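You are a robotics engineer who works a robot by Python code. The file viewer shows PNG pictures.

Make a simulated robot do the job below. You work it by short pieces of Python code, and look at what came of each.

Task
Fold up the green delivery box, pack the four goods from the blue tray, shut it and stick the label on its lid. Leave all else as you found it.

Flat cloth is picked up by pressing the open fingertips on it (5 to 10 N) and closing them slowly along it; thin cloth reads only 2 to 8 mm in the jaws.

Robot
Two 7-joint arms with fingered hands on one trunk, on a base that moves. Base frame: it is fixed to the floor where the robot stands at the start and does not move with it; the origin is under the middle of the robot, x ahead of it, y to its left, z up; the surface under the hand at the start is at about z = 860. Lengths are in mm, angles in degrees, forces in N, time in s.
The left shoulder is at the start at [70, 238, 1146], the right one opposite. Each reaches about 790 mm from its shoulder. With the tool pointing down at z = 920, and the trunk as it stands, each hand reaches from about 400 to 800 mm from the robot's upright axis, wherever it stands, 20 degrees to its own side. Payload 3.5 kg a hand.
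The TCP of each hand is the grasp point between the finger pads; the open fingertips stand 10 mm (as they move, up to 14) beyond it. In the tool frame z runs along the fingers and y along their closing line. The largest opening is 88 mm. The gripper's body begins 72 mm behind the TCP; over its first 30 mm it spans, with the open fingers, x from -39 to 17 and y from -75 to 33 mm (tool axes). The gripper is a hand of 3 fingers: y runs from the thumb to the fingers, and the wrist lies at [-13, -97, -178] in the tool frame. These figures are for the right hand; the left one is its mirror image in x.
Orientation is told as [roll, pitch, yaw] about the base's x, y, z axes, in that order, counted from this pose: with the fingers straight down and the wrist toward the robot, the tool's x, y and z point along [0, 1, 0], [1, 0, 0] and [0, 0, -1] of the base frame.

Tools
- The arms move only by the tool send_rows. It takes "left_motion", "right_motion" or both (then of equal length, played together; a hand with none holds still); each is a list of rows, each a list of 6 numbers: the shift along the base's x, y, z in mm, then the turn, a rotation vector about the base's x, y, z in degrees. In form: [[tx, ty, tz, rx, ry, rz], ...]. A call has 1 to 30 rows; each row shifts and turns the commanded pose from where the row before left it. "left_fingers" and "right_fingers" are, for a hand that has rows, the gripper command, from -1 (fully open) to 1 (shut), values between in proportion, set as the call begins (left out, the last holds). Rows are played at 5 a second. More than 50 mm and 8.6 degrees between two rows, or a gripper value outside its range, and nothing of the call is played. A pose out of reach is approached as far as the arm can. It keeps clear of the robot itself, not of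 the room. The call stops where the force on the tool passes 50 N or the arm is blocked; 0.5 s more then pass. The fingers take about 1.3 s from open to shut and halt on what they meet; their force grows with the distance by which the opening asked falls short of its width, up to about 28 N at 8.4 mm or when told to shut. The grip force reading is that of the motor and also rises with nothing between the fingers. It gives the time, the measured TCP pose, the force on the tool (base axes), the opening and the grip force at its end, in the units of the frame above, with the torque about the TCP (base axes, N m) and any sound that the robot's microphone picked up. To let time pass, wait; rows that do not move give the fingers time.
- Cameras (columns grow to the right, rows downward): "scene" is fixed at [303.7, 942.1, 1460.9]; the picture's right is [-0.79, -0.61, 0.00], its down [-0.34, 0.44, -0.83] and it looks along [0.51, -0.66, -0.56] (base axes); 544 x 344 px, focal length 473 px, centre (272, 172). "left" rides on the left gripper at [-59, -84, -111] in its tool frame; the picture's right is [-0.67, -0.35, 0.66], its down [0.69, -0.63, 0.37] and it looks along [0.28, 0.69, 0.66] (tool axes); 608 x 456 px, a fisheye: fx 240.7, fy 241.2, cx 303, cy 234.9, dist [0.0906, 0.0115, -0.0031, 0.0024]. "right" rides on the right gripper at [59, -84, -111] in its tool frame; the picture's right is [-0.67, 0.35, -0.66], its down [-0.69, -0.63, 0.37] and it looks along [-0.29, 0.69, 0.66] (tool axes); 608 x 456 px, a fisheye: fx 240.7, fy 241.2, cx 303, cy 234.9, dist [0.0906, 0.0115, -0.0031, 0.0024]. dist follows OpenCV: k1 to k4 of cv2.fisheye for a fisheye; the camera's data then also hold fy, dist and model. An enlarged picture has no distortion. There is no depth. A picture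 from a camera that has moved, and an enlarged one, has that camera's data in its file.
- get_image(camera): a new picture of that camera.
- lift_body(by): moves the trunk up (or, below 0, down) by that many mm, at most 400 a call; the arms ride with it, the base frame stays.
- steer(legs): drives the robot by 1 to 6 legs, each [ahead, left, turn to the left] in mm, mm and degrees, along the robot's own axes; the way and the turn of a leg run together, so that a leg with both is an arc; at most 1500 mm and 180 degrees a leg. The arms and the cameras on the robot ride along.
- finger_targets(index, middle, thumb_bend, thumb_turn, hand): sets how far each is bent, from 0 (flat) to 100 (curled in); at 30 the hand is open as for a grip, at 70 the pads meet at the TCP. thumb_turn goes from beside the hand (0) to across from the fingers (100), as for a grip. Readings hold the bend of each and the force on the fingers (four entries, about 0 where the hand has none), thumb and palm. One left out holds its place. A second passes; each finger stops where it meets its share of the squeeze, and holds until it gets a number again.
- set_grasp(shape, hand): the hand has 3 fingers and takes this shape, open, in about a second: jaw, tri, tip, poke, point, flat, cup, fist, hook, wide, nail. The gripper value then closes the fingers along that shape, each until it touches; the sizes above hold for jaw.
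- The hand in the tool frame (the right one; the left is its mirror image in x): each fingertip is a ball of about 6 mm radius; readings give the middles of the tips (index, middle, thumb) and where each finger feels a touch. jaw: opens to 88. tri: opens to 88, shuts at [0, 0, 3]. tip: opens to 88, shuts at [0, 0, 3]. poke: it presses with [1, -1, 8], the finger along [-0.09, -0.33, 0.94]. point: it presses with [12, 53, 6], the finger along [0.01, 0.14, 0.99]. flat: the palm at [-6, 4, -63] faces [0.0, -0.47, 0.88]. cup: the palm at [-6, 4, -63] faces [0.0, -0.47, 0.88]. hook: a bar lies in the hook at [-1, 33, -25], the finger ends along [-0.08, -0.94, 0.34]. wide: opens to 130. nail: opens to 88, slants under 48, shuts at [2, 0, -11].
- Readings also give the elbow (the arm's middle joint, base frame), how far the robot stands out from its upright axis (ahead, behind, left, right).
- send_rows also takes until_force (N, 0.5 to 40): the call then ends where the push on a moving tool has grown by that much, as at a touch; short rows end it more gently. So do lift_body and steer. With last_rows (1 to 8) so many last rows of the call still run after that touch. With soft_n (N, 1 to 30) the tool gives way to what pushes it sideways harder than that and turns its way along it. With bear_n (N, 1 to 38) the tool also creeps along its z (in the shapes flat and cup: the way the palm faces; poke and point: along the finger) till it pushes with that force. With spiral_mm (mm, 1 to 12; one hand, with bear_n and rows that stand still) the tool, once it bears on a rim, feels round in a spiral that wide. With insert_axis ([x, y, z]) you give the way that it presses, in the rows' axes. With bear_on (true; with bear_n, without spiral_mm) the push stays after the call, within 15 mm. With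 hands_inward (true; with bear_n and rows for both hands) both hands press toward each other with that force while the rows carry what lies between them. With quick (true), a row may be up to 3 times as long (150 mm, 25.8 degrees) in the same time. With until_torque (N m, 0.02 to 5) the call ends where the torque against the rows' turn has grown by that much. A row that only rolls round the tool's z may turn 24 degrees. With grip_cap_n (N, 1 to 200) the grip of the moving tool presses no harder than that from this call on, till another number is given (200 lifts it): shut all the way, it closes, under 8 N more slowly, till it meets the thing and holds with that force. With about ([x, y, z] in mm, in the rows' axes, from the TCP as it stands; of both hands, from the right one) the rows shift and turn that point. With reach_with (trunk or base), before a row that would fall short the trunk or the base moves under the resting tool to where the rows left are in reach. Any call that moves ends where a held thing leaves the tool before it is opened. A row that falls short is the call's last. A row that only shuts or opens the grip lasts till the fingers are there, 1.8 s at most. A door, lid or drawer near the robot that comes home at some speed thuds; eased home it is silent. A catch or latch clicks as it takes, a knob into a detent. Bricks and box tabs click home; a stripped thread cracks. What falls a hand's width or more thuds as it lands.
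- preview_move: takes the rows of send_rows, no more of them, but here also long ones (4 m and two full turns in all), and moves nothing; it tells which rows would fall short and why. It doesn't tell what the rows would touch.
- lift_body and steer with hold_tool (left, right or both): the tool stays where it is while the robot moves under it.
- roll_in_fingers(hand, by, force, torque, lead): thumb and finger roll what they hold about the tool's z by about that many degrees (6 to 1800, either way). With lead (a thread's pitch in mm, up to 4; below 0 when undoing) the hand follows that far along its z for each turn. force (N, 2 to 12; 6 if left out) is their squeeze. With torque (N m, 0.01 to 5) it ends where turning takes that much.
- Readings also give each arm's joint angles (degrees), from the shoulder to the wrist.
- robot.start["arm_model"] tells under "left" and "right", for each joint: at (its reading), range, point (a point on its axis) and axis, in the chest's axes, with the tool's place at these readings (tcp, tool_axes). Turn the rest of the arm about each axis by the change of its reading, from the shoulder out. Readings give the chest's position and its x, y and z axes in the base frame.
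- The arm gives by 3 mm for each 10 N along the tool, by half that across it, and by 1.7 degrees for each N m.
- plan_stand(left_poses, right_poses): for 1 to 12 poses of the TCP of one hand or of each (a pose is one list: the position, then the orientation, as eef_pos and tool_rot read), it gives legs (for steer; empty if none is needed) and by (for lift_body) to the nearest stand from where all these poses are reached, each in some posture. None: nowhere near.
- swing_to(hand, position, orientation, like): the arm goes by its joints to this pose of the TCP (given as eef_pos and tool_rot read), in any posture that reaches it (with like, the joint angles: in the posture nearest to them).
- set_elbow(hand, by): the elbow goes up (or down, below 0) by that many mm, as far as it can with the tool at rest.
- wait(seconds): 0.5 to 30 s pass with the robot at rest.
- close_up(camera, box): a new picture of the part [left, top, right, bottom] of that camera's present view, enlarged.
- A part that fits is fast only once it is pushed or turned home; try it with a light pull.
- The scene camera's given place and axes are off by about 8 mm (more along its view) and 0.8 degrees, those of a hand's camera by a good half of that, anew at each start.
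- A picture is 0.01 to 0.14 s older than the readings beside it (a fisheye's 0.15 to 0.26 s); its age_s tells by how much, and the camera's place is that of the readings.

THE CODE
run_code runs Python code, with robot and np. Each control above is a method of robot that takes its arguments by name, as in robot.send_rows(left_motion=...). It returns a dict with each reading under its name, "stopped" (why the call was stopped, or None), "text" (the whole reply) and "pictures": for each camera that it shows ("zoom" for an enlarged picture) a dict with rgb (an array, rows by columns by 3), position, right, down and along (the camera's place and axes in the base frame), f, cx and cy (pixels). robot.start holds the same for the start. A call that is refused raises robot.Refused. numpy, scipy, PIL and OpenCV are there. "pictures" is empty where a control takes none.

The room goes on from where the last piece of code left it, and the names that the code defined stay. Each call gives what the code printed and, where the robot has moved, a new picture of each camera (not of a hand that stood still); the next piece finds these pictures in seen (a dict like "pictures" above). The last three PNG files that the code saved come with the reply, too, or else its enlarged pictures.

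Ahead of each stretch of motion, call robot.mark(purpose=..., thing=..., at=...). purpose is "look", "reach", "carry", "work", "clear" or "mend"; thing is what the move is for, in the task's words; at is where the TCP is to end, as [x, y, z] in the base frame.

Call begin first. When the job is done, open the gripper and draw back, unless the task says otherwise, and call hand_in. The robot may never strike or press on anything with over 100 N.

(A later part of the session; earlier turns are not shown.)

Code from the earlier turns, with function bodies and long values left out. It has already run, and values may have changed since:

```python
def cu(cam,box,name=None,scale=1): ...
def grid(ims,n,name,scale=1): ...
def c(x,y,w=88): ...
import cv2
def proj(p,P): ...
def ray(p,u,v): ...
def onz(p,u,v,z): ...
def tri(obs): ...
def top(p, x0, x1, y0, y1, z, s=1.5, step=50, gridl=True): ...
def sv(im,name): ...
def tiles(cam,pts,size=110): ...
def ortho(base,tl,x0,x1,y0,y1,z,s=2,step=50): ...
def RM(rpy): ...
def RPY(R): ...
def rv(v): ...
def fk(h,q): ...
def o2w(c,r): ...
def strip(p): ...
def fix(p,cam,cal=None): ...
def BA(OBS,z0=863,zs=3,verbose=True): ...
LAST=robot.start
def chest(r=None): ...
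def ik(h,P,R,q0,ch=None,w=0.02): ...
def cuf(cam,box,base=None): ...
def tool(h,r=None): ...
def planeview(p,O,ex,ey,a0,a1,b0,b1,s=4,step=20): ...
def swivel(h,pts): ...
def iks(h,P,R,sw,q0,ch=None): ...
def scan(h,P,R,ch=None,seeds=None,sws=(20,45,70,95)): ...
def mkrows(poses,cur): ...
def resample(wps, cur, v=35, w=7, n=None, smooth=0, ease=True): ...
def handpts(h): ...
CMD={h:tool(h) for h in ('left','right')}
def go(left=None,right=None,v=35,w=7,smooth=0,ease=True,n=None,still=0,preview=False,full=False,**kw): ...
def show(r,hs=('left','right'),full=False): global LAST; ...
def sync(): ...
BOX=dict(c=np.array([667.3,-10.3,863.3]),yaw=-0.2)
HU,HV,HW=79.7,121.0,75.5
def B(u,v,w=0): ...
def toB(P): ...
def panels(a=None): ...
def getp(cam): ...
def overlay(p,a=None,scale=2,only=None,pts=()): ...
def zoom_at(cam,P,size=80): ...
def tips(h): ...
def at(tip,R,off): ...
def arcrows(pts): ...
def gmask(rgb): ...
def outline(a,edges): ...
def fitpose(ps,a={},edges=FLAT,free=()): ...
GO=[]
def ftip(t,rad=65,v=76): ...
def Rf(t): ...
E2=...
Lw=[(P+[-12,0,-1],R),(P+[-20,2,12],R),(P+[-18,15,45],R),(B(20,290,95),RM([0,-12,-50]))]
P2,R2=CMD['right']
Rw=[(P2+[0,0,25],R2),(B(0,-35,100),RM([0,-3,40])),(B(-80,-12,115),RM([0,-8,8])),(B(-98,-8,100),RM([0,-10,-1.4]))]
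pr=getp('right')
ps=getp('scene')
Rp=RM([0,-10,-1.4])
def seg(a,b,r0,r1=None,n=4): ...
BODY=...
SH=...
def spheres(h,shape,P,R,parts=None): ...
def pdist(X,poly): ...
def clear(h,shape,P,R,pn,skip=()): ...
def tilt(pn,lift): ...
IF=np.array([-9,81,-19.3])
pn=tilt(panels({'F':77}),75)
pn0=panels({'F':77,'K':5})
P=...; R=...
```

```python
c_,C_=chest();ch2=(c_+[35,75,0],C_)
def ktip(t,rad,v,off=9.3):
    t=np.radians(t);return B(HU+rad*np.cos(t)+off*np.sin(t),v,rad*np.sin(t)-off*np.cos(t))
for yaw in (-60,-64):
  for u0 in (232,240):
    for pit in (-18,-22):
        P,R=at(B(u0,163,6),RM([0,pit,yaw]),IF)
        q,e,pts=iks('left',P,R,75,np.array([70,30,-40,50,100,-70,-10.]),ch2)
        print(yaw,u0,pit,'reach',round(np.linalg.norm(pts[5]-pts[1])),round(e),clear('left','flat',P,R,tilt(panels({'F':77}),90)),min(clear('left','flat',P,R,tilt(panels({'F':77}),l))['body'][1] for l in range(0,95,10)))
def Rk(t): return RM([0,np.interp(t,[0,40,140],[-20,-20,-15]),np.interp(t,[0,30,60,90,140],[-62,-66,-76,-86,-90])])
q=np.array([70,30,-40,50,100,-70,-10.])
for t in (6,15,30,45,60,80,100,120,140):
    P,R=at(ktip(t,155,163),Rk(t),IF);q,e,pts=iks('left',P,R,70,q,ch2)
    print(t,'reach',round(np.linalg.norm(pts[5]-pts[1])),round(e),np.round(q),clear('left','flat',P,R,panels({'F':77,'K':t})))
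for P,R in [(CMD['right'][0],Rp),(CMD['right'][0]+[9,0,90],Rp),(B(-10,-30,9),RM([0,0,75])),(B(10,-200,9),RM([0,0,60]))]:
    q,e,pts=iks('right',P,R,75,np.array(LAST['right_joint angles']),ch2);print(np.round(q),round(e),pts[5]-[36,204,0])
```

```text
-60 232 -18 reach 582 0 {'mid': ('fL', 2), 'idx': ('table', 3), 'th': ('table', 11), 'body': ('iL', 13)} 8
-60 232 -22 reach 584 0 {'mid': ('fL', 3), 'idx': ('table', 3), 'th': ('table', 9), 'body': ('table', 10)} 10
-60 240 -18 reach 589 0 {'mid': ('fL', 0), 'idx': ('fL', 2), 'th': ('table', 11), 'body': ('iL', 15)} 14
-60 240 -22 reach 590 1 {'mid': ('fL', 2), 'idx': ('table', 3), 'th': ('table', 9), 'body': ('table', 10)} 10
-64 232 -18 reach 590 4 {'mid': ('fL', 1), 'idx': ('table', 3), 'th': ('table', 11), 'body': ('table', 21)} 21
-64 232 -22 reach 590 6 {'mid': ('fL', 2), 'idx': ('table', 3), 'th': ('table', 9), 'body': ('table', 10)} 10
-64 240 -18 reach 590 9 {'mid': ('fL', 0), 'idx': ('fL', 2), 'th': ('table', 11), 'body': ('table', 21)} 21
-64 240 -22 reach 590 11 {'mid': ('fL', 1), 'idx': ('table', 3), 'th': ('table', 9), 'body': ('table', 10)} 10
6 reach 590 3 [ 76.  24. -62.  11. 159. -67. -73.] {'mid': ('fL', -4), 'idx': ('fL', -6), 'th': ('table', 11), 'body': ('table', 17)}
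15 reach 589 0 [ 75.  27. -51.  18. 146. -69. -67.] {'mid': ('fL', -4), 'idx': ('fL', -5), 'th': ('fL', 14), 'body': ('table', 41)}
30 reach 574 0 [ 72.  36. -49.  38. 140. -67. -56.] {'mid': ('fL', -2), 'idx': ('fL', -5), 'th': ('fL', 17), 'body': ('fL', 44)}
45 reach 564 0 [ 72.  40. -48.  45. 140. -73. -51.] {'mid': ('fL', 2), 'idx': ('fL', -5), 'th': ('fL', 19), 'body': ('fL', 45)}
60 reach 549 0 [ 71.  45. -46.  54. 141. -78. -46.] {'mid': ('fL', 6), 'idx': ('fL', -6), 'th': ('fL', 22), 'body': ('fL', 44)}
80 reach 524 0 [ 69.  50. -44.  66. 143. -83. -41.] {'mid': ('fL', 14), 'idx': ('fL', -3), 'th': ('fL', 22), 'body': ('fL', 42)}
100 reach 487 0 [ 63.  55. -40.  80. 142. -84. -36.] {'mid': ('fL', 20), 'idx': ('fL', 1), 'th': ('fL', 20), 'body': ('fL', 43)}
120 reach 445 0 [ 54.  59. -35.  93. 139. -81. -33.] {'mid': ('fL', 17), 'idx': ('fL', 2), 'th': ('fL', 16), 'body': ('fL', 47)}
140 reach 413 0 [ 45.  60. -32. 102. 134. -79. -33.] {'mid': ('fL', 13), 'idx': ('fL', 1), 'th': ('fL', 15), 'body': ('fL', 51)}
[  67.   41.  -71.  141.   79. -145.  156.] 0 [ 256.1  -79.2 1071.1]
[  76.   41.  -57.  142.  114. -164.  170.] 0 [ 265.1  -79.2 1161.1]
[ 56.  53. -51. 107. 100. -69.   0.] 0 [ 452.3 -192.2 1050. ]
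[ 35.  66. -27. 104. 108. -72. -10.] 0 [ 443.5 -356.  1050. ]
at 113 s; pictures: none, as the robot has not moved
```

```python
def stand(dx,dy,dh,dz=0):
    c,C=chest();b=np.r_[LAST['robot x, y, heading'][:2],0];Rz=rv([0,0,dh]);return (b+Rz@(c-b)+[dx,dy,dz],Rz@C)
for s in [(20,40,-10),(25,20,-12),(30,40,-10),(20,20,-15)]:
    ch=stand(*s);print(s)
    for t in (6,30,90,140):
        P,R=at(ktip(t,155,163),Rk(t),IF);q,e,pts=iks('left',P,R,70,np.array([70,30,-40,50,100,-70,-10.]),ch);print('  L',t,round(np.linalg.norm(pts[5]-pts[1])),round(e),np.round(q))
    for P,R in [(CMD['right'][0],Rp),(CMD['right'][0]+[9,0,90],Rp),(B(-10,-30,9),RM([0,0,75])),(B(10,-200,9),RM([0,0,60]))]:
        q,e,pts=iks('right',P,R,75,np.array(LAST['right_joint angles']),ch);print('  R',np.round(q),round(e),ch[1].T@(pts[5]-ch[0]))
```

```text
(20, 40, -10)
  L 6 579 0 [ 60.  44. -41.  33. 142. -66. -65.]
  L 30 559 0 [ 59.  52. -38.  49. 139. -69. -53.]
  L 90 498 0 [ 51.  66. -28.  76. 147. -89. -39.]
  L 140 405 0 [ 23.  68.  -9. 105. 139. -85. -35.]
  R [  75.   26.  -74.  126.   71. -132.  142.] 0 [266.    1.1 -33.8]
  R [  83.   26.  -61.  126.   93. -144.  147.] 0 [261.6   2.5  56.5]
  R [ 71.  35. -62.  90. 103. -67.  -5.] 0 [479.4 -76.8 -23.6]
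  R [ 58.  53. -49.  93. 107. -69. -10.] 0 [ 498.5 -239.7  -21. ]
(25, 20, -12)
  L 6 573 0 [ 54.  49. -36.  39. 141. -67. -63.]
  L 30 553 0 [ 53.  56. -33.  52. 139. -71. -53.]
  L 90 493 0 [ 44.  69. -21.  78. 149. -92. -40.]
  L 140 403 0 [ 14.  69.   0. 105. 142. -88. -36.]
  R [  77.   20.  -75.  122.   72. -132.  143.] 0 [256.8  29.2 -35.1]
  R [  85.   21.  -63.  123.   93. -144.  147.] 0 [252.4  30.9  55.2]
  R [ 73.  30. -64.  88. 102. -66.  -4.] 0 [472.8 -41.2 -24.6]
  R [ 61.  50. -52.  93. 105. -68.  -7.] 0 [ 497.6 -203.3  -21.1]
(30, 40, -10)
  L 6 570 0 [ 56.  47. -39.  41. 139. -64. -62.]
  L 30 549 0 [ 56.  54. -36.  54. 137. -68. -51.]
  L 90 488 0 [ 49.  67. -26.  79. 147. -88. -38.]
  L 140 396 0 [ 21.  68.  -7. 107. 139. -85. -34.]
  R [  75.   26.  -74.  127.   73. -135.  145.] 0 [256.3  -0.6 -35.3]
  R [  83.   26.  -62.  128.   96. -148.  151.] 0 [251.8   0.8  55.1]
  R [ 70.  36. -62.  93. 101. -67.  -3.] 0 [469.7 -78.5 -25.1]
  R [ 57.  54. -48.  96. 106. -69.  -8.] 0 [ 488.8 -241.4  -22.4]
(20, 20, -15)
  L 6 569 0 [ 50.  52. -32.  42. 140. -67. -62.]
  L 30 549 0 [ 49.  59. -29.  54. 139. -71. -52.]
  L 90 490 0 [ 39.  71. -15.  79. 150. -92. -39.]
  L 140 400 0 [  8.  69.   7. 106. 142. -89. -36.]
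  R [  78.   18.  -75.  119.   69. -127.  138.] 0 [259.7  44.3 -34.7]
  R [  86.   18.  -63.  119.   88. -138.  141.] 0 [255.1  46.5  55.6]
  R [ 76.  26. -65.  83. 104. -67.  -7.] 0 [479.  -14.7 -23.6]
  R [ 65.  45. -55.  88. 106. -68. -10.] 0 [ 512.1 -175.3  -18.9]
at 113 s; pictures: none, as the robot has not moved
```

```python
robot.mark(purpose='reach',thing='lid of the green delivery box',at=at(B(234,200,7),Rk(0),IF)[0].tolist())
show(robot.steer(legs=[[28,45,-10]],hold_tool='right'),full=True);sync()
Lw=[at(B(225,222,40),Rk(0),IF),at(B(234,200,8),Rk(0),IF)]
go(left=Lw,preview=True,v=25)
go(left=Lw,v=25,smooth=1,still=1,full=True);print([toB(t) for t in tips('left')])
fitpose([getp('left'),getp('scene'),getp('right')],edges=E2)
robot.mark(purpose='carry',thing='front wall of the green delivery box',at=(CMD['right'][0]+[6,0,92]).tolist())
P,R=CMD['right']
go(right=[(P+[0,0,30],R),(P+[2,0,60],R),(P+[5,0,92],R)],v=16,still=1,full=True)
sv(zoom_at('left',B(225,175,15),130)['rgb'],'a.png');sv(zoom_at('scene',B(225,175,15),90)['rgb'],'b.png')
```

```text
t 115.7 stopped None
  left [616.0, 370.1, 961.7] [0.2, -12.1, -60.2] F [-0.3, -0.3, -0.1] w 0.0 gf 0.2 ff [0.0, 0.0, 0.0, 0.0, 0.0, 0.1] touch None
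     q [38.1, 68.9, -18.2, 97.8, 115.1, -68.5, -9.9] elbow [310.7, 625.0, 1063.2] flat bend [0.0, 0.0, 32.0, 0.0] tips [[-9.0, 81.0, -19.3], [8.8, 89.1, -16.6], [-34.0, 45.9, -39.5]]
  right [417.7, 130.8, 914.0] [-0.1, -10.3, -1.7] F [0.0, -0.4, 0.8] w 0.2 gf 16.2 ff [9.8, 6.2, 0.0, 0.0, 15.8, 0.0] touch [[6.0, -1.4, 3.1], [-8.0, -1.7, 3.9], [0.6, -4.9, 1.3]]
     q [72.9, 25.1, -73.4, 128.2, 74.0, -138.1, 146.4] elbow [329.5, -161.4, 1036.5] jaw bend [71.0, 71.0, 67.0, 100.0] tips [[5.8, 1.9, 2.9], [-7.9, 1.5, 3.4], [1.2, -9.3, 2.1]]
   base [32.4, 169.5, -9.9] chest [48.9, 169.1, 1143.5] [-222.0, 233.0]
9 rows: every row is in reach
left fingertips at the last pose, as now bent (base frame): [[749.0, 331.0, 872.0], [769.0, 332.0, 871.0], [709.0, 353.0, 878.0]]
t 117.8 stopped None
  left [723.9, 396.2, 826.1] [-0.2, -20.0, -62.2] F [1.1, -0.1, 0.4] w 0.0 gf 0.0 ff [0.0, 0.1, 0.0, 0.0, 0.1, 0.0] touch None
     q [50.9, 42.9, -14.7, 40.9, 122.3, -75.8, -56.4] elbow [378.6, 519.7, 1004.0] flat bend [0.0, 0.0, 32.0, 0.0] tips [[-9.0, 81.0, -19.3], [8.8, 89.1, -16.6], [-34.0, 45.9, -39.5]]
   base [32.3, 169.4, -9.9] chest [47.9, 169.0, 1144.8] [-222.0, 233.0]
[array([231.8, 197.7,   8.7]), array([251.5, 198.9,   8.8]), array([190.6, 220.4,  15.7])]
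pose [506.99, 136.64, -1.28] inliers 174 of 525
t 120.1 stopped None
  right [423.2, 131.8, 1004.7] [-0.1, -10.2, -1.7] F [0.8, 0.1, -0.7] w 0.2 gf 15.8 ff [9.4, 5.7, 0.0, 0.1, 15.2, 0.0] touch [[5.5, -2.2, 3.5], [-7.9, -1.7, 3.8], [1.5, -4.7, 1.5]]
     q [92.2, 29.9, -69.0, 130.2, 96.0, -137.5, 153.5] elbow [356.9, -158.3, 1148.1] jaw bend [71.0, 71.0, 67.0, 100.0] tips [[5.6, 3.2, 3.2], [-7.9, 1.5, 3.4], [0.5, -8.5, 1.6]]
   base [32.3, 169.4, -9.9] chest [48.2, 169.1, 1144.6] [-222.0, 233.0]
at 120 s; pictures: scene, right, left, a.png, b.png
```

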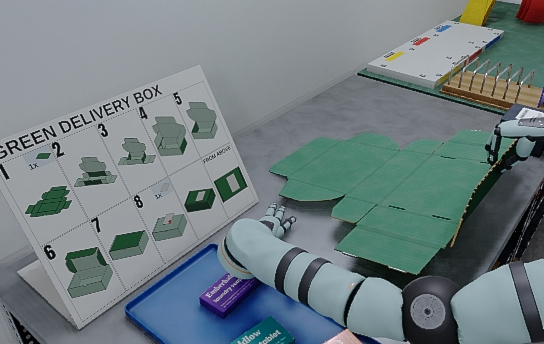

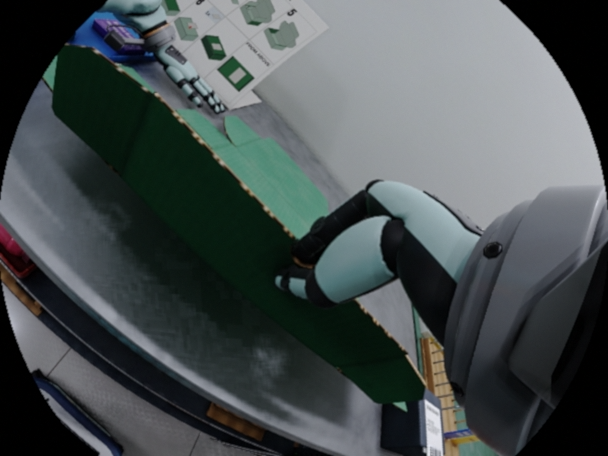

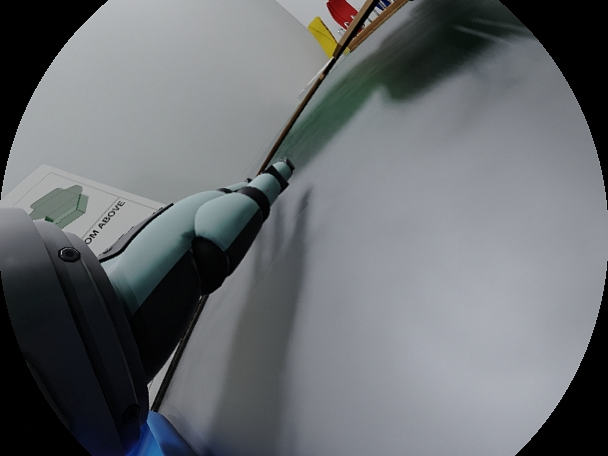

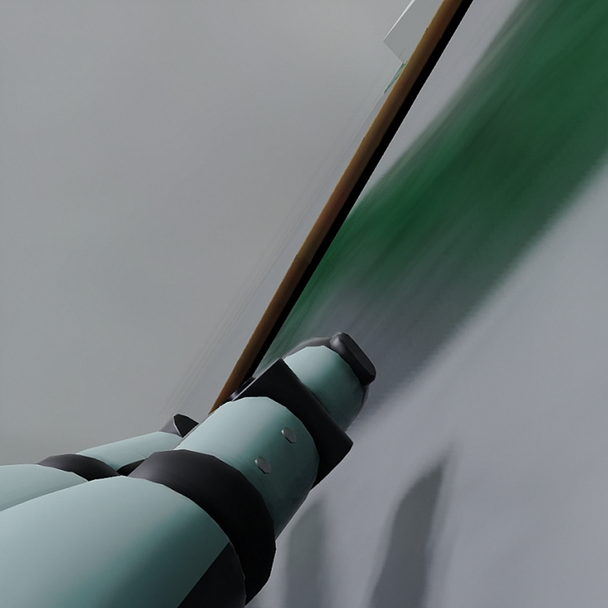

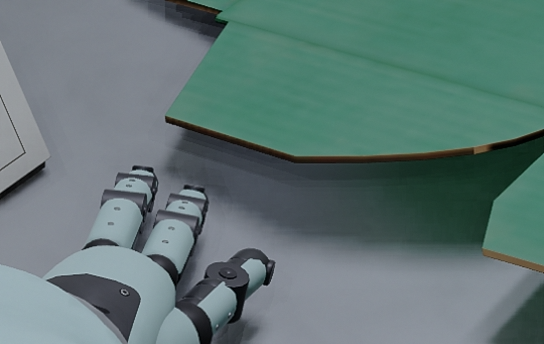

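```python
_panels=panels
LIFT=[0]
def panels(a=None):
    pn=_panels(a)
    return tilt(pn,LIFT[0]) if LIFT[0] else pn
LIFT[0]=91
ps=cuf('scene',[250,120,544,306]);x=fitpose([ps],edges=E2)
pz=zoom_at('scene',B(225,175,15),90)
sv(overlay(ps,{'F':85},pts=tips('left')),'a.png');sv(overlay(pz,{'F':85},pts=tips('left')),'b.png')
print([toB(t) for t in tips('left')])
```

```text
pose [491.75, 143.34, -2.47] inliers 88 of 191
[array([248.4, 198.5,   8.5]), array([268.1, 200.1,   8.7]), array([206.8, 220.4,  15.6])]
at 120 s; pictures: a.png, b.png
```

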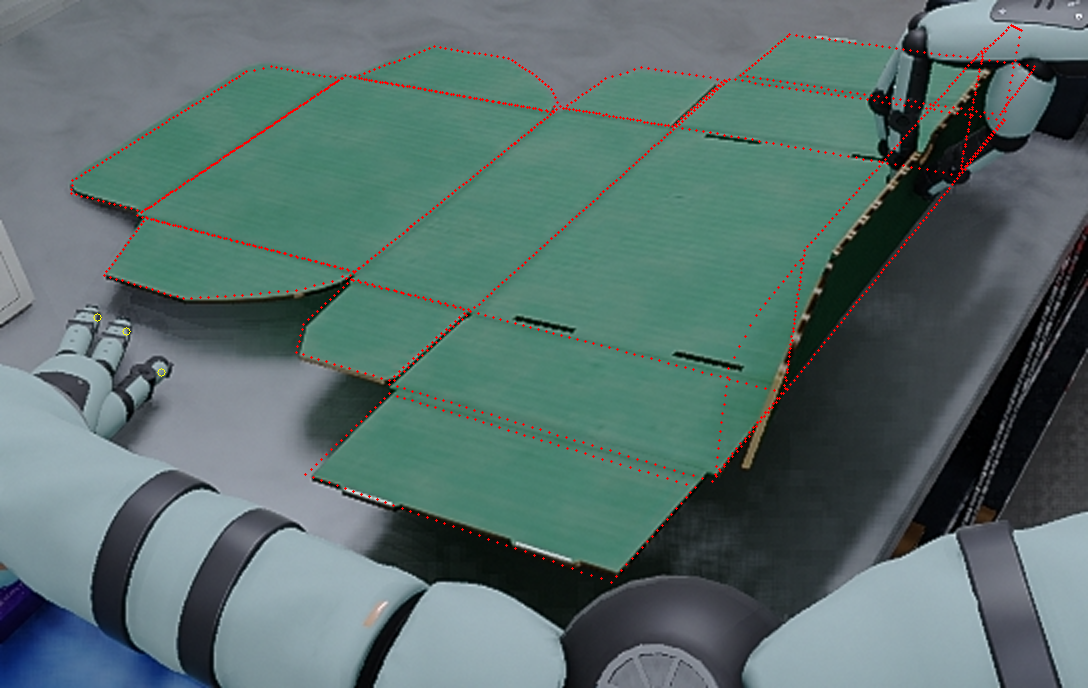

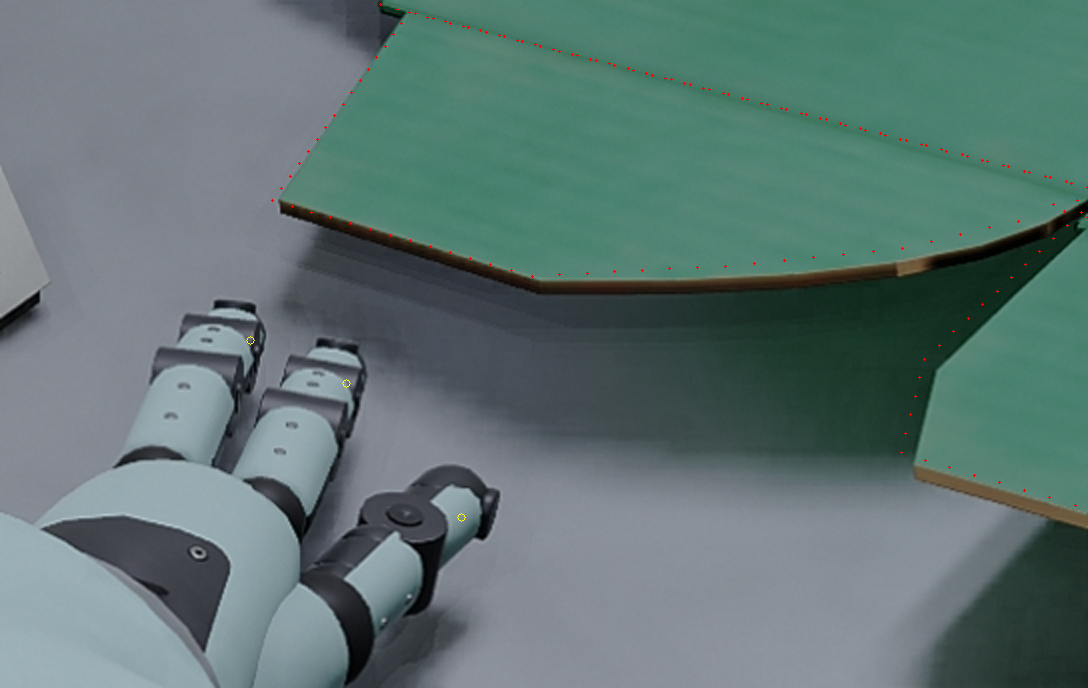

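```python
robot.mark(purpose='reach',thing='lid of the green delivery box',at=at(B(231,162,5),Rk(0),IF)[0].tolist())
go(left=[at(B(235,192,5.5),Rk(0),IF),at(B(232,161,5),Rk(0),IF)],v=10,still=1);print([toB(t) for t in tips('left')])
sv(zoom_at('scene',B(215,165,15),90)['rgb'],'a.png')
robot.mark(purpose='carry',thing='front wall of the green delivery box',at=[402,133,914])
P,R=CMD['right']
go(right=[([412,133,960],R),([402,133,914],R)],v=16,still=1)
LIFT[0]=0
ps=cuf('scene',[250,120,544,306]);x=fitpose([ps],a={'K':4},edges=E2)
sv(overlay(ps,{'F':77,'K':4},pts=tips('left')),'b.png');print([toB(t) for t in tips('left')]);show(LAST)
```

```text
t 121.8 stopped None
  left [705.1, 358.5, 822.5] [0.0, -19.8, -62.0] F [0.0, 0.0, 0.6] w 0.0 gf 0.1 ff [0.0, 0.0, 0.0, 0.0, 0.1, 0.0] touch None
[array([231.4, 159.5,   4.8]), array([251.1, 161.2,   5. ]), array([189.7, 181.2,  11.9])]
t 123.9 stopped None
  right [402.0, 133.2, 914.0] [-0.1, -10.3, -1.7] F [0.0, -0.7, 0.9] w 0.2 gf 16.0 ff [9.8, 4.8, 0.0, 0.1, 14.5, 0.0] touch [[4.1, -1.6, 3.8], [-7.9, -2.0, 2.7], [0.8, -4.5, 2.9]]
pose [493.36, 130.72, -3.78] inliers 122 of 186
[array([224.2, 178.4,   5.5]), array([244.9, 179.4,   4.9]), array([183.1, 198. ,  11.8])]
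t 123.9 stopped None
  left [705.1, 358.5, 822.4] [0.0, -19.8, -62.0] F [0.6, -0.1, -0.8] w 80.5 gf 0.1 ff [0.6, 0.1, 0.1, 0.1, 0.0, 0.0] touch [[-12.2, 79.0, -29.4], None, None]
  right [402.0, 133.2, 914.0] [-0.1, -10.3, -1.7] F [0.0, -0.7, 0.9] w 0.2 gf 16.0 ff [9.8, 4.8, 0.0, 0.1, 14.5, 0.0] touch [[4.1, -1.6, 3.8], [-7.9, -2.0, 2.7], [0.8, -4.5, 2.9]]
at 124 s; pictures: scene, right, left, a.png, b.png
```

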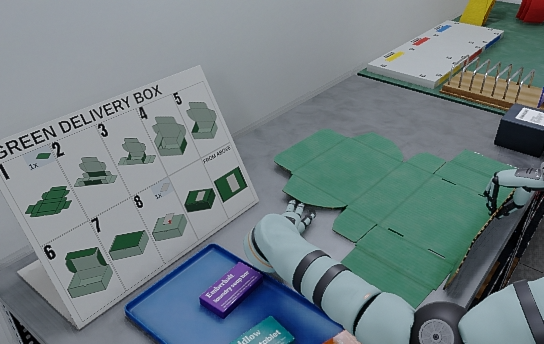

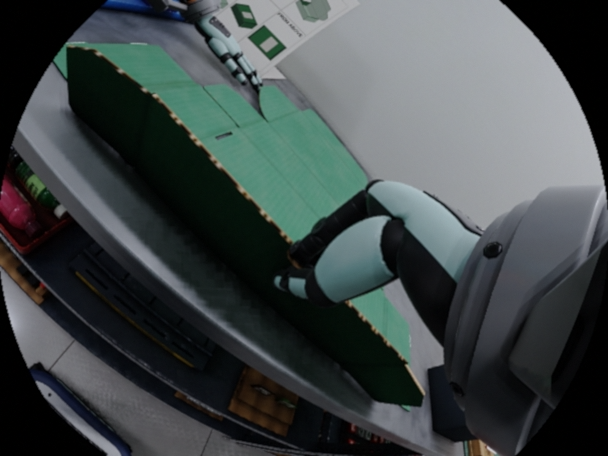

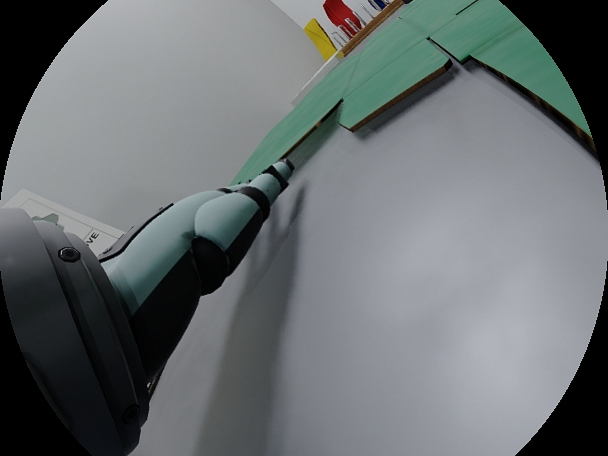

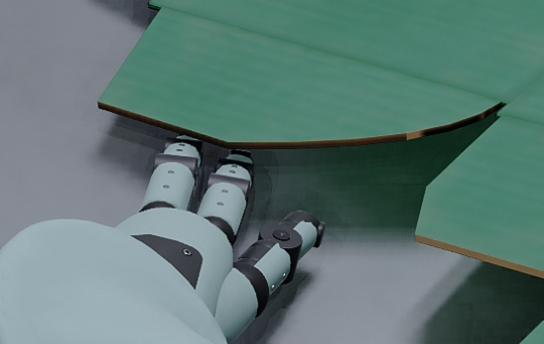

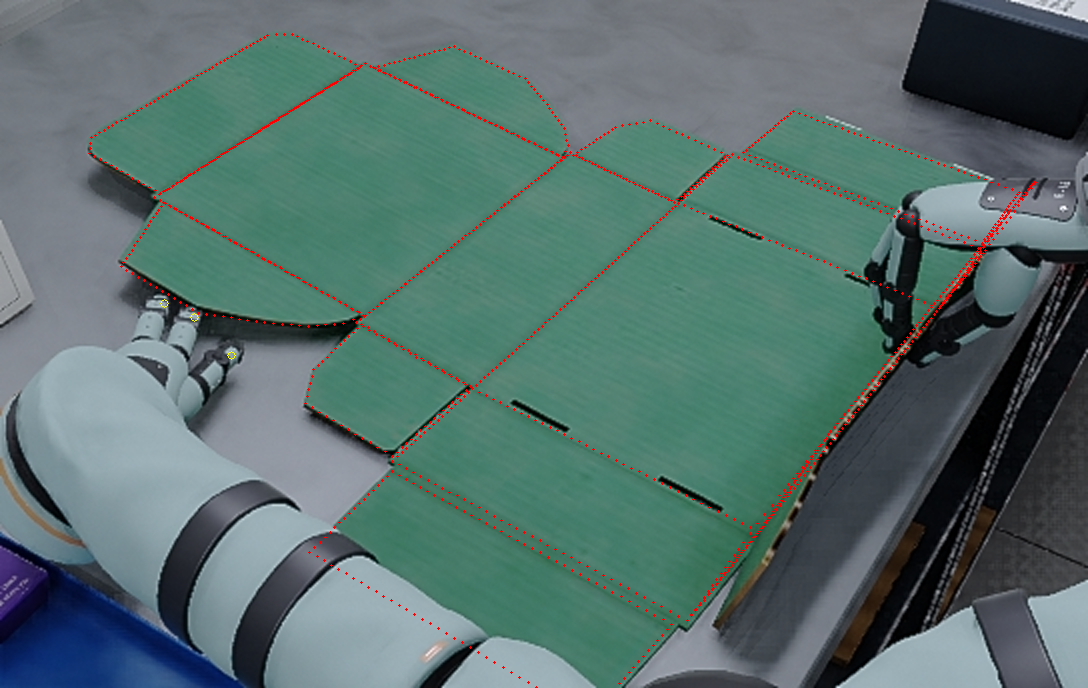

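```python
robot.mark(purpose='work',thing='lid of the green delivery box',at=[700,350,840])
show(robot.send_rows(right_motion=[[0,0,-1,0,0,0]]+[[0]*6]*2,bear_n=6,bear_on=True),('right',))
P,R=CMD['left'];cp=np.array([-12.2,79,-29.4]);C0=P+R@cp
Rn=RM([0,-32,-64]);dirn=np.array([.25,-.97,0])
go(left=[at(C0+[0,0,14],RM([0,-26,-63]),cp),at(C0+[-1,0,27],Rn,cp),at(C0+[-1,0,26]+dirn*16,Rn,cp)],v=7,w=3,still=2,full=True)
grid([zoom_at('scene',tips('left')[0],70)['rgb'],zoom_at('right',tips('left')[0],70)['rgb']],2,'a.png')
```

```text
t 125.0 stopped None
  right [402.5, 134.0, 912.8] [0.0, -10.3, -1.7] F [-1.2, -0.1, 7.3] w 0.2 gf 16.3 ff [10.6, 5.5, 0.1, 0.0, 15.8, 0.0] touch [[4.7, -2.7, 3.0], [-8.3, -3.0, 3.5], [1.1, -5.6, 1.8]]
t 127.5 stopped None
  left [714.8, 332.9, 834.4] [0.0, -32.0, -63.8] F [-0.7, 0.6, -1.5] w 0.0 gf 0.0 ff [0.1, 0.7, 0.1, 0.1, 0.0, 0.0] touch [None, [6.9, 85.2, -24.0], None]
     q [45.4, 37.3, -9.5, 49.3, 125.1, -70.4, -60.8] elbow [360.7, 506.9, 971.0] flat bend [1.0, 1.0, 32.0, 0.0] tips [[-8.7, 78.5, -17.1], [8.8, 87.4, -14.1], [-34.0, 47.9, -40.0]]
   base [32.3, 169.4, -9.9] chest [47.4, 169.3, 1143.6] [-222.0, 233.0]
at 127 s; pictures: scene, left, a.png
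```

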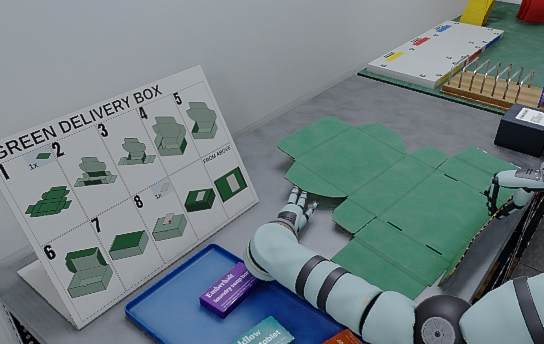

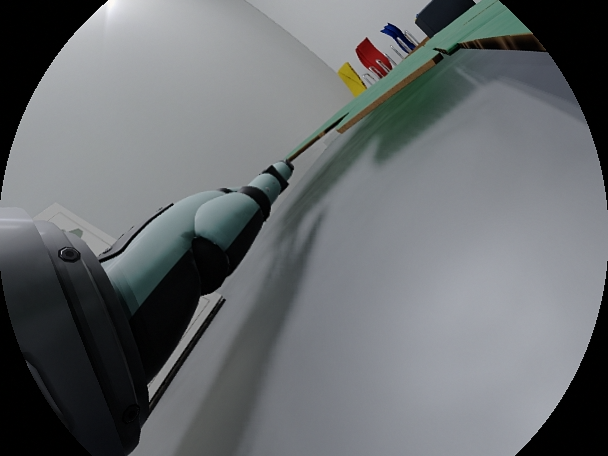

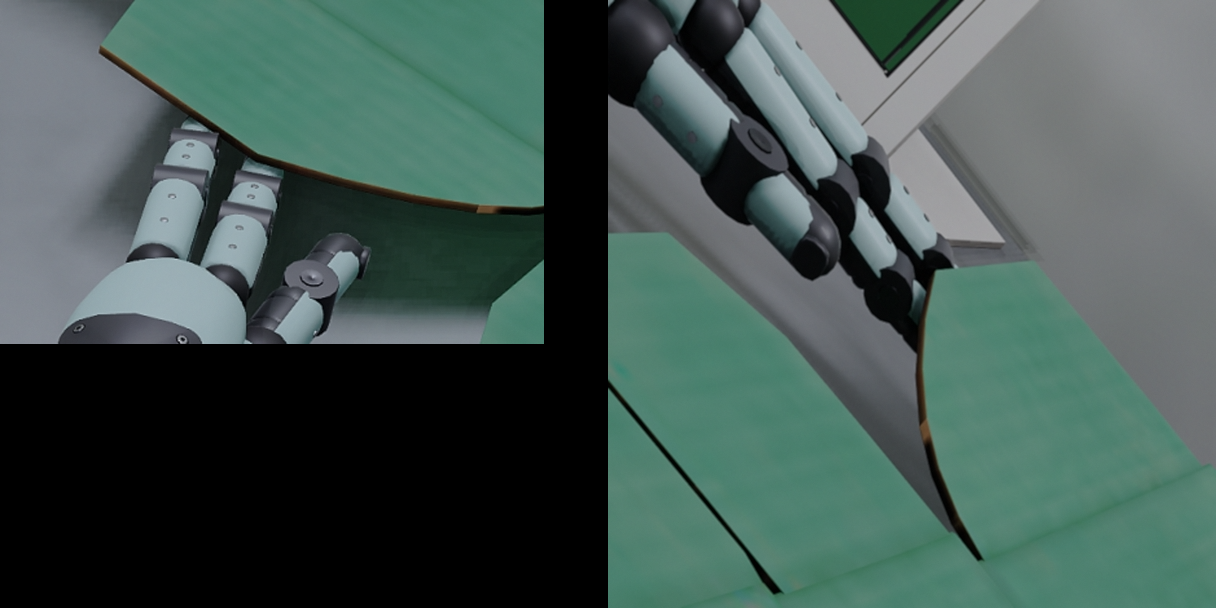

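```python
def panels(a=None):
    pn=_panels(a);t=(a or {}).get('tilt',0)
    if not t: return pn
    o=B(-HU,0,-3);Rt=rv(rv([0,0,BOX['yaw']])@[0,-1,0]*t)
    return {n:(p-o)@Rt.T+o for n,p in pn.items()}
BOX['yaw']=-5
ps=cuf('scene',[250,100,544,286]);pr=getp('right')
x=fitpose([ps,pr],a={'tilt':7.5},edges=E2,free=('tilt',))
sv(overlay(ps,{'F':77,'tilt':x[3]},pts=tips('left')),'a.png');sv(overlay(pr,{'F':77,'tilt':x[3]},pts=tips('left')),'b.png');print([toB(t) for t in tips('left')],toB(tool('right')[0]))
```

```text
pose [495.75, 130.35, -5.44, 6.65] inliers 160 of 364
[array([221.6, 168.9,  27.2]), array([241.3, 170.3,  29.4]), array([180.1, 188. ,  30.4])] [-94.3  -6.3  49.3]
at 127 s; pictures: a.png, b.png
```

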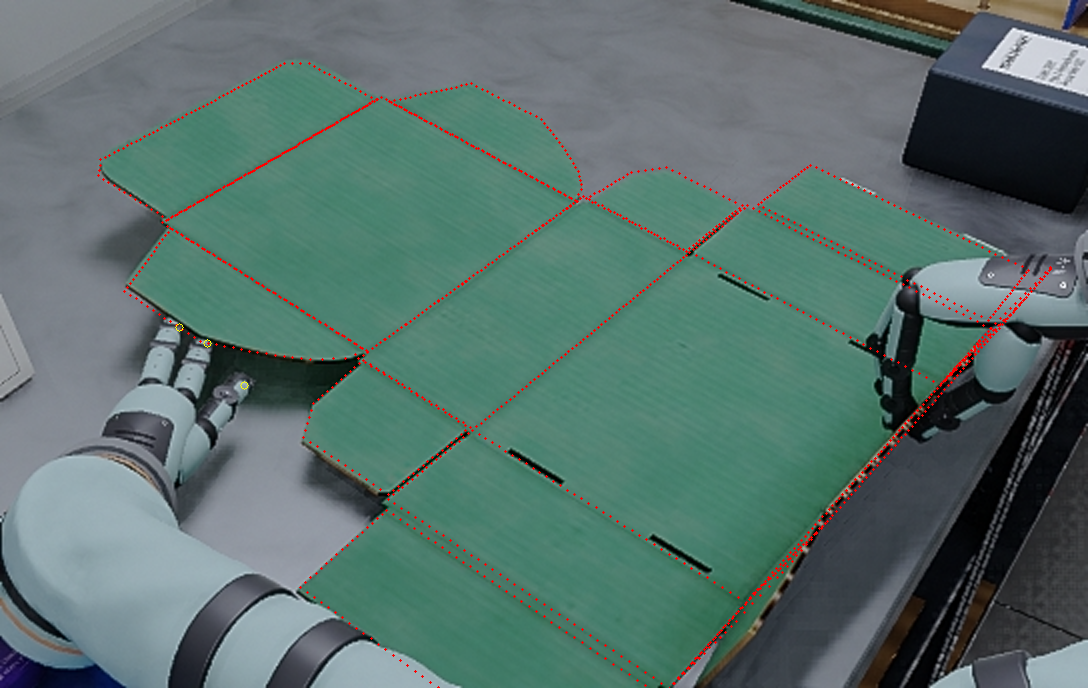

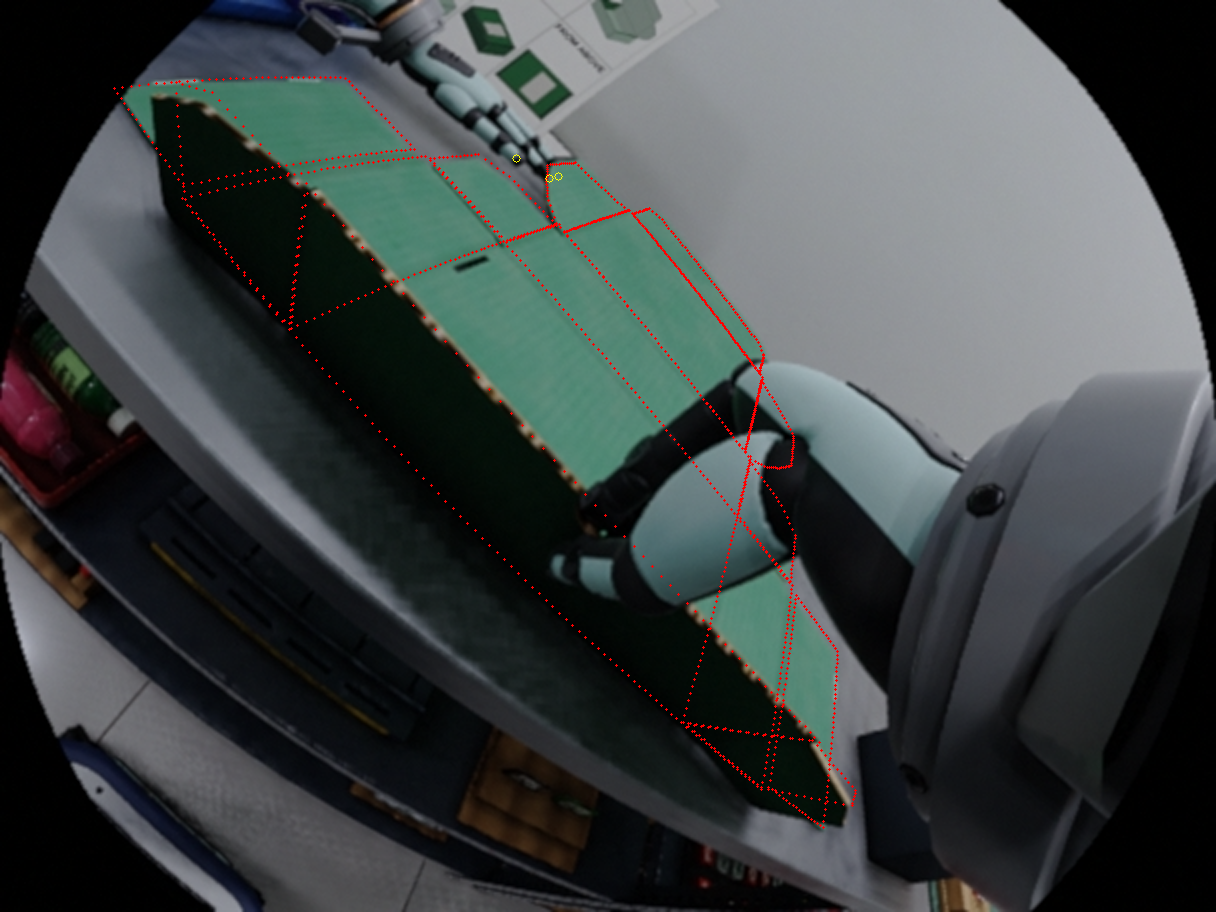

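```python
def RB(r,p,y): return RM([r,p,y+BOX['yaw']])
sync()
robot.mark(purpose='reach',thing='base of the green delivery box',at=B(0,0,9).tolist())
P,R=CMD['right']
show(robot.send_rows(right_motion=[[0,0,1,0,0,0],[0]*6,[0]*6],right_fingers=0.2,grip_cap_n=200),('right',));sync()
P,R=CMD['right']
go(right=[(P+[-4,0,25],R),(B(-92,-6,97),RB(0,-8,12)),(B(-25,-3,102),RB(0,-4,45)),(B(0,0,75),RB(0,-2.5,60)),(B(0,0,28),RB(0,-2.5,60))],v=26,w=7,smooth=1,right_fingers=-1,still=1,full=True)
robot.mark(purpose='work',thing='hold the base of the green delivery box',at=B(0,0,9).tolist())
r=show(robot.send_rows(right_motion=[[0,0,-3,0,0,0]]*6+[[0]*6]*3,bear_n=22,bear_on=True))
ps=cuf('scene',[250,100,544,286]);pr=getp('right')
x=fitpose([ps,pr],a={'K':13},edges=E2,free=('K',))
sv(overlay(ps,{'F':77,'K':x[3]},pts=tips('left')),'a.png');print([toB(t) for t in tips('left')],toB(tool('right')[0]))
```

```text
t 128.6 stopped None
  right [404.4, 133.6, 911.1] [-0.1, -10.1, -1.7] F [-0.4, -0.3, -0.7] w 24.8 gf 0.0 ff [0.0, 0.0, 0.0, 0.1, 0.0, 0.1] touch None
t 131.6 stopped None
  right [492.5, 127.9, 888.5] [0.0, -2.5, 54.7] F [-0.3, 0.1, -0.2] w 82.9 gf 0.0 ff [0.0, 0.0, 0.0, 0.0, 0.1, 0.0] touch None
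     q [65.8, 34.7, -57.7, 105.5, 78.6, -71.8, 33.4] elbow [302.5, -214.9, 1025.9] jaw bend [30.0, 30.0, 34.0, 97.0] tips [[5.1, 48.3, 1.5], [-9.2, 50.6, 4.2], [-0.7, -51.1, 1.1]]
   base [32.4, 169.4, -9.9] chest [48.6, 166.9, 1145.2] [-222.0, 233.0]
t 134.0 stopped None
  left [715.0, 332.3, 834.8] [0.0, -31.9, -63.8] F [0.5, 0.7, -1.6] w 0.0 gf 0.1 ff [1.4, 0.0, 0.0, 0.1, 0.0, 0.0] touch [[-12.6, 81.1, -24.5], None, None]
  right [494.4, 129.7, 870.3] [-0.3, -2.2, 54.6] F [2.2, -0.9, 21.6] w 82.1 gf 0.1 ff [0.0, 7.8, 0.0, 0.0, 14.1, 0.1] touch [None, [-8.1, 52.9, 9.0], [0.3, -56.2, 4.8]]
pose [496.47, 128.23, -6.2, 11.06] inliers 128 of 317
[array([218.7, 172.8,  28. ]), array([238. , 174.3,  29.2]), array([177. , 191.8,  30.8])] [-2.2  1.2  7. ]
at 134 s; pictures: scene, right, a.png
```

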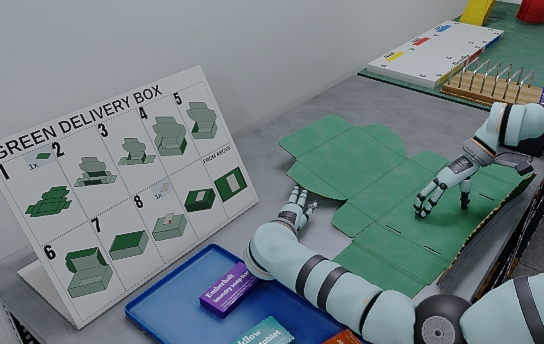

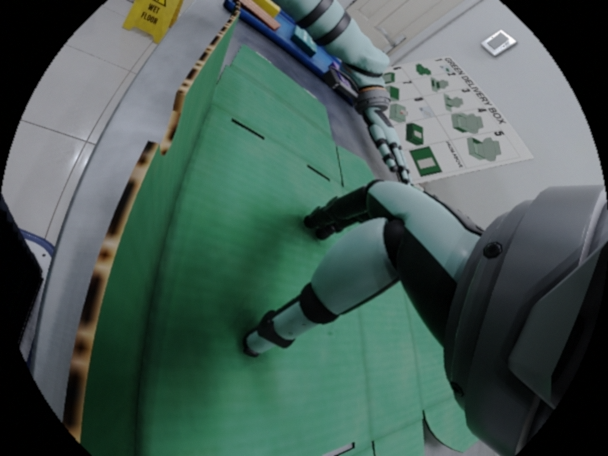

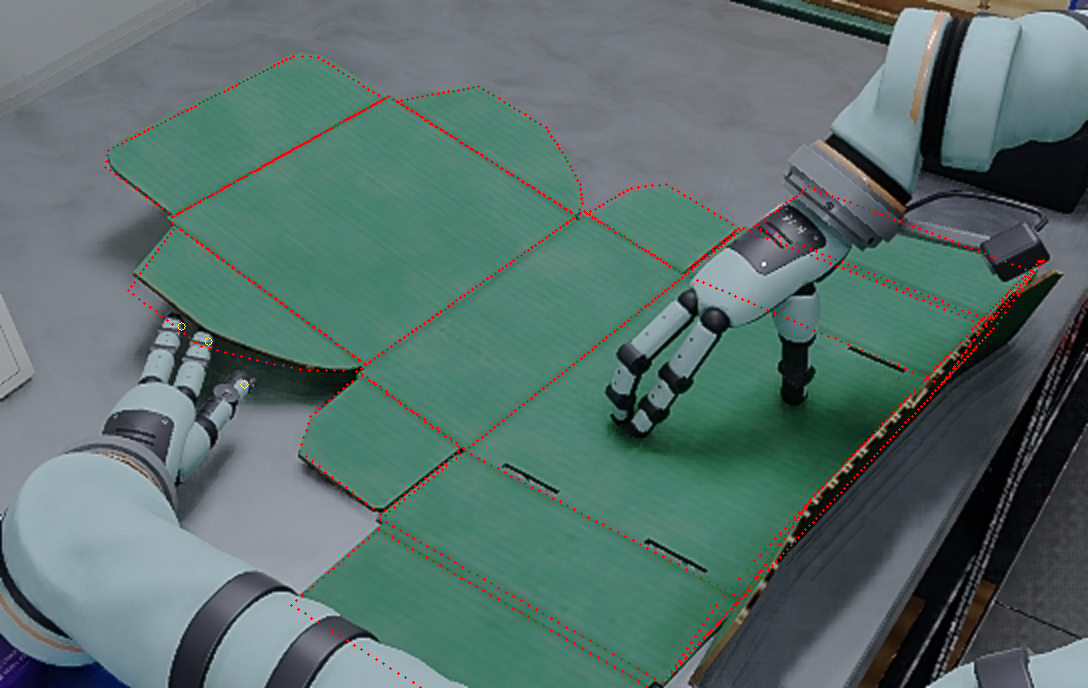

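```python
sync();IF=np.array([-8.8,79.5,-18])
def Rk(t): return RB(0,np.interp(t,[0,40,90,140],[-33,-36,-28,-18]),np.interp(t,[15,30,60,90,140],[-58,-61,-70,-80,-86]))
robot.mark(purpose='work',thing='back wall of the green delivery box',at=at(ktip(75,150,158),Rk(75),IF)[0].tolist())
go(left=[at(ktip(t,148,v,12),Rk(t),IF) for t,v in ((17,165),(20,158),(26,157))],v=8,w=3,still=2,full=True)
go(left=[at(ktip(t,149,157,12),Rk(t),IF) for t in (31,36)],v=9,w=3,still=2)
ps=cuf('scene',[250,80,544,266]);pr=getp('right')
x=fitpose([ps],a={'K':33},edges=E2,free=('K',))
sv(overlay(ps,{'F':77,'K':x[3]},pts=tips('left')),'a.png');print([toB(t) for t in tips('left')])
```

```text
t 135.8 stopped None
  left [717.8, 315.5, 857.5] [0.0, -34.8, -66.2] F [1.3, 1.3, -2.6] w 80.6 gf 0.0 ff [2.2, 0.0, 0.0, 0.1, 0.0, 0.0] touch [[-14.3, 85.7, -28.5], None, None]
     q [47.5, 36.5, -8.6, 49.1, 127.1, -72.9, -60.2] elbow [369.9, 496.3, 979.4] flat bend [0.0, 0.0, 32.0, 0.0] tips [[-10.3, 81.6, -23.9], [9.1, 86.2, -14.0], [-34.0, 47.9, -40.0]]
   base [32.4, 169.4, -9.9] chest [47.1, 169.0, 1144.3] [-222.0, 233.0]
t 137.5 stopped None
  left [710.5, 316.8, 878.2] [-0.1, -35.7, -68.8] F [2.4, 0.7, -2.4] w 0.3 gf 0.2 ff [2.3, 0.1, 0.0, 0.0, 0.0, 0.0] touch [[-13.7, 87.2, -20.3], None, None]
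pose [495.69, 131.6, -6.4, 23.22] inliers 68 of 164
[array([208.8, 156.2,  76.8]), array([230.1, 156.4,  75.8]), array([169.9, 178.5,  75.4])]
at 138 s; pictures: scene, left, a.png
```

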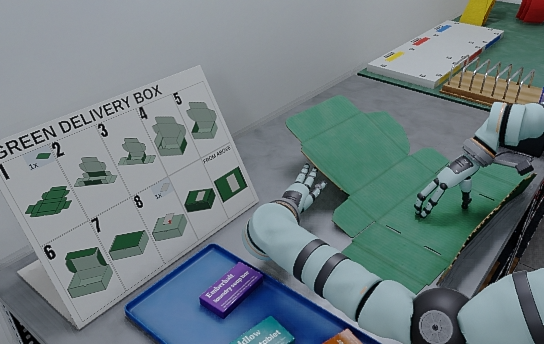

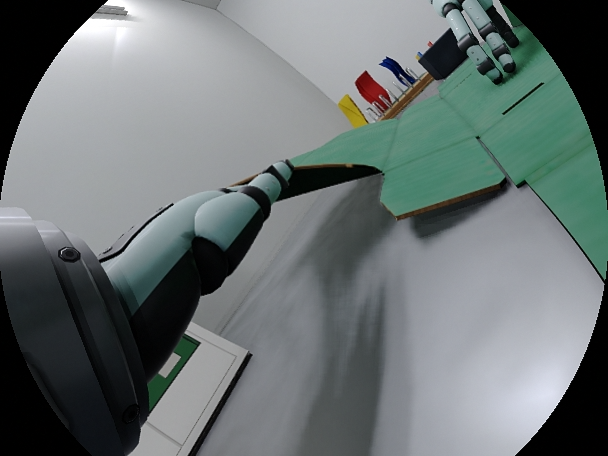

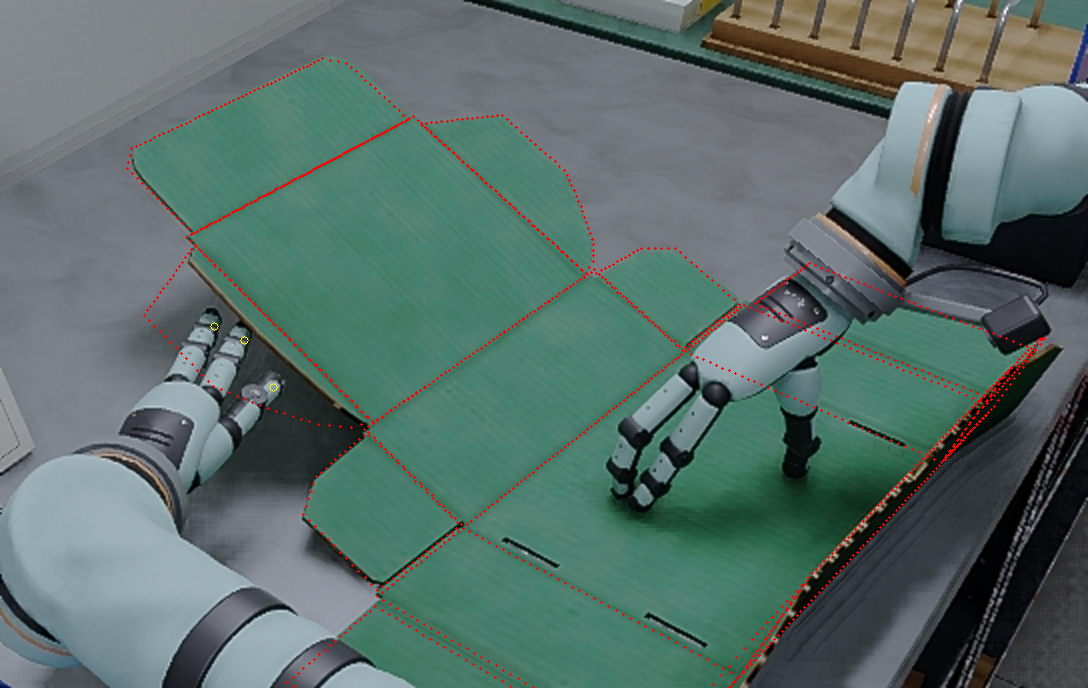

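```python
BOX['c'][:2]=[496.2,129.5];BOX['yaw']=-6.3
r=show(robot.finger_targets(hand='left',thumb_bend=0,thumb_turn=0),('left',),True);print([toB(t) for t in tips('left')])
grid([zoom_at('scene',tips('left')[2],80)['rgb'],zoom_at('right',tips('left')[2],110)['rgb']],2,'a.png')
```

```text
t 141.4 stopped None
  left [709.7, 316.1, 879.6] [-0.3, -35.6, -68.7] F [1.2, 1.4, -1.3] w 130.3 gf 1.3 ff [2.0, 0.1, 0.0, 0.0, 0.1, 0.0] touch [[-12.8, 88.1, -20.7], None, None]
     q [47.2, 38.1, -8.3, 52.3, 129.4, -76.1, -57.2] elbow [368.7, 505.1, 978.2] fingers bend [0.0, 0.0, 15.0, 6.0] tips [[-8.8, 80.8, -21.1], [9.8, 87.9, -13.8], [-91.2, -28.6, -70.7]]
   base [32.3, 169.4, -9.9] chest [46.7, 168.6, 1144.3] [-222.0, 233.0]
[array([208.8, 157.6,  80.5]), array([229.9, 157.2,  78.6]), array([ 81.3, 224.1,  57.5])]
at 142 s; pictures: scene, left, a.png
```

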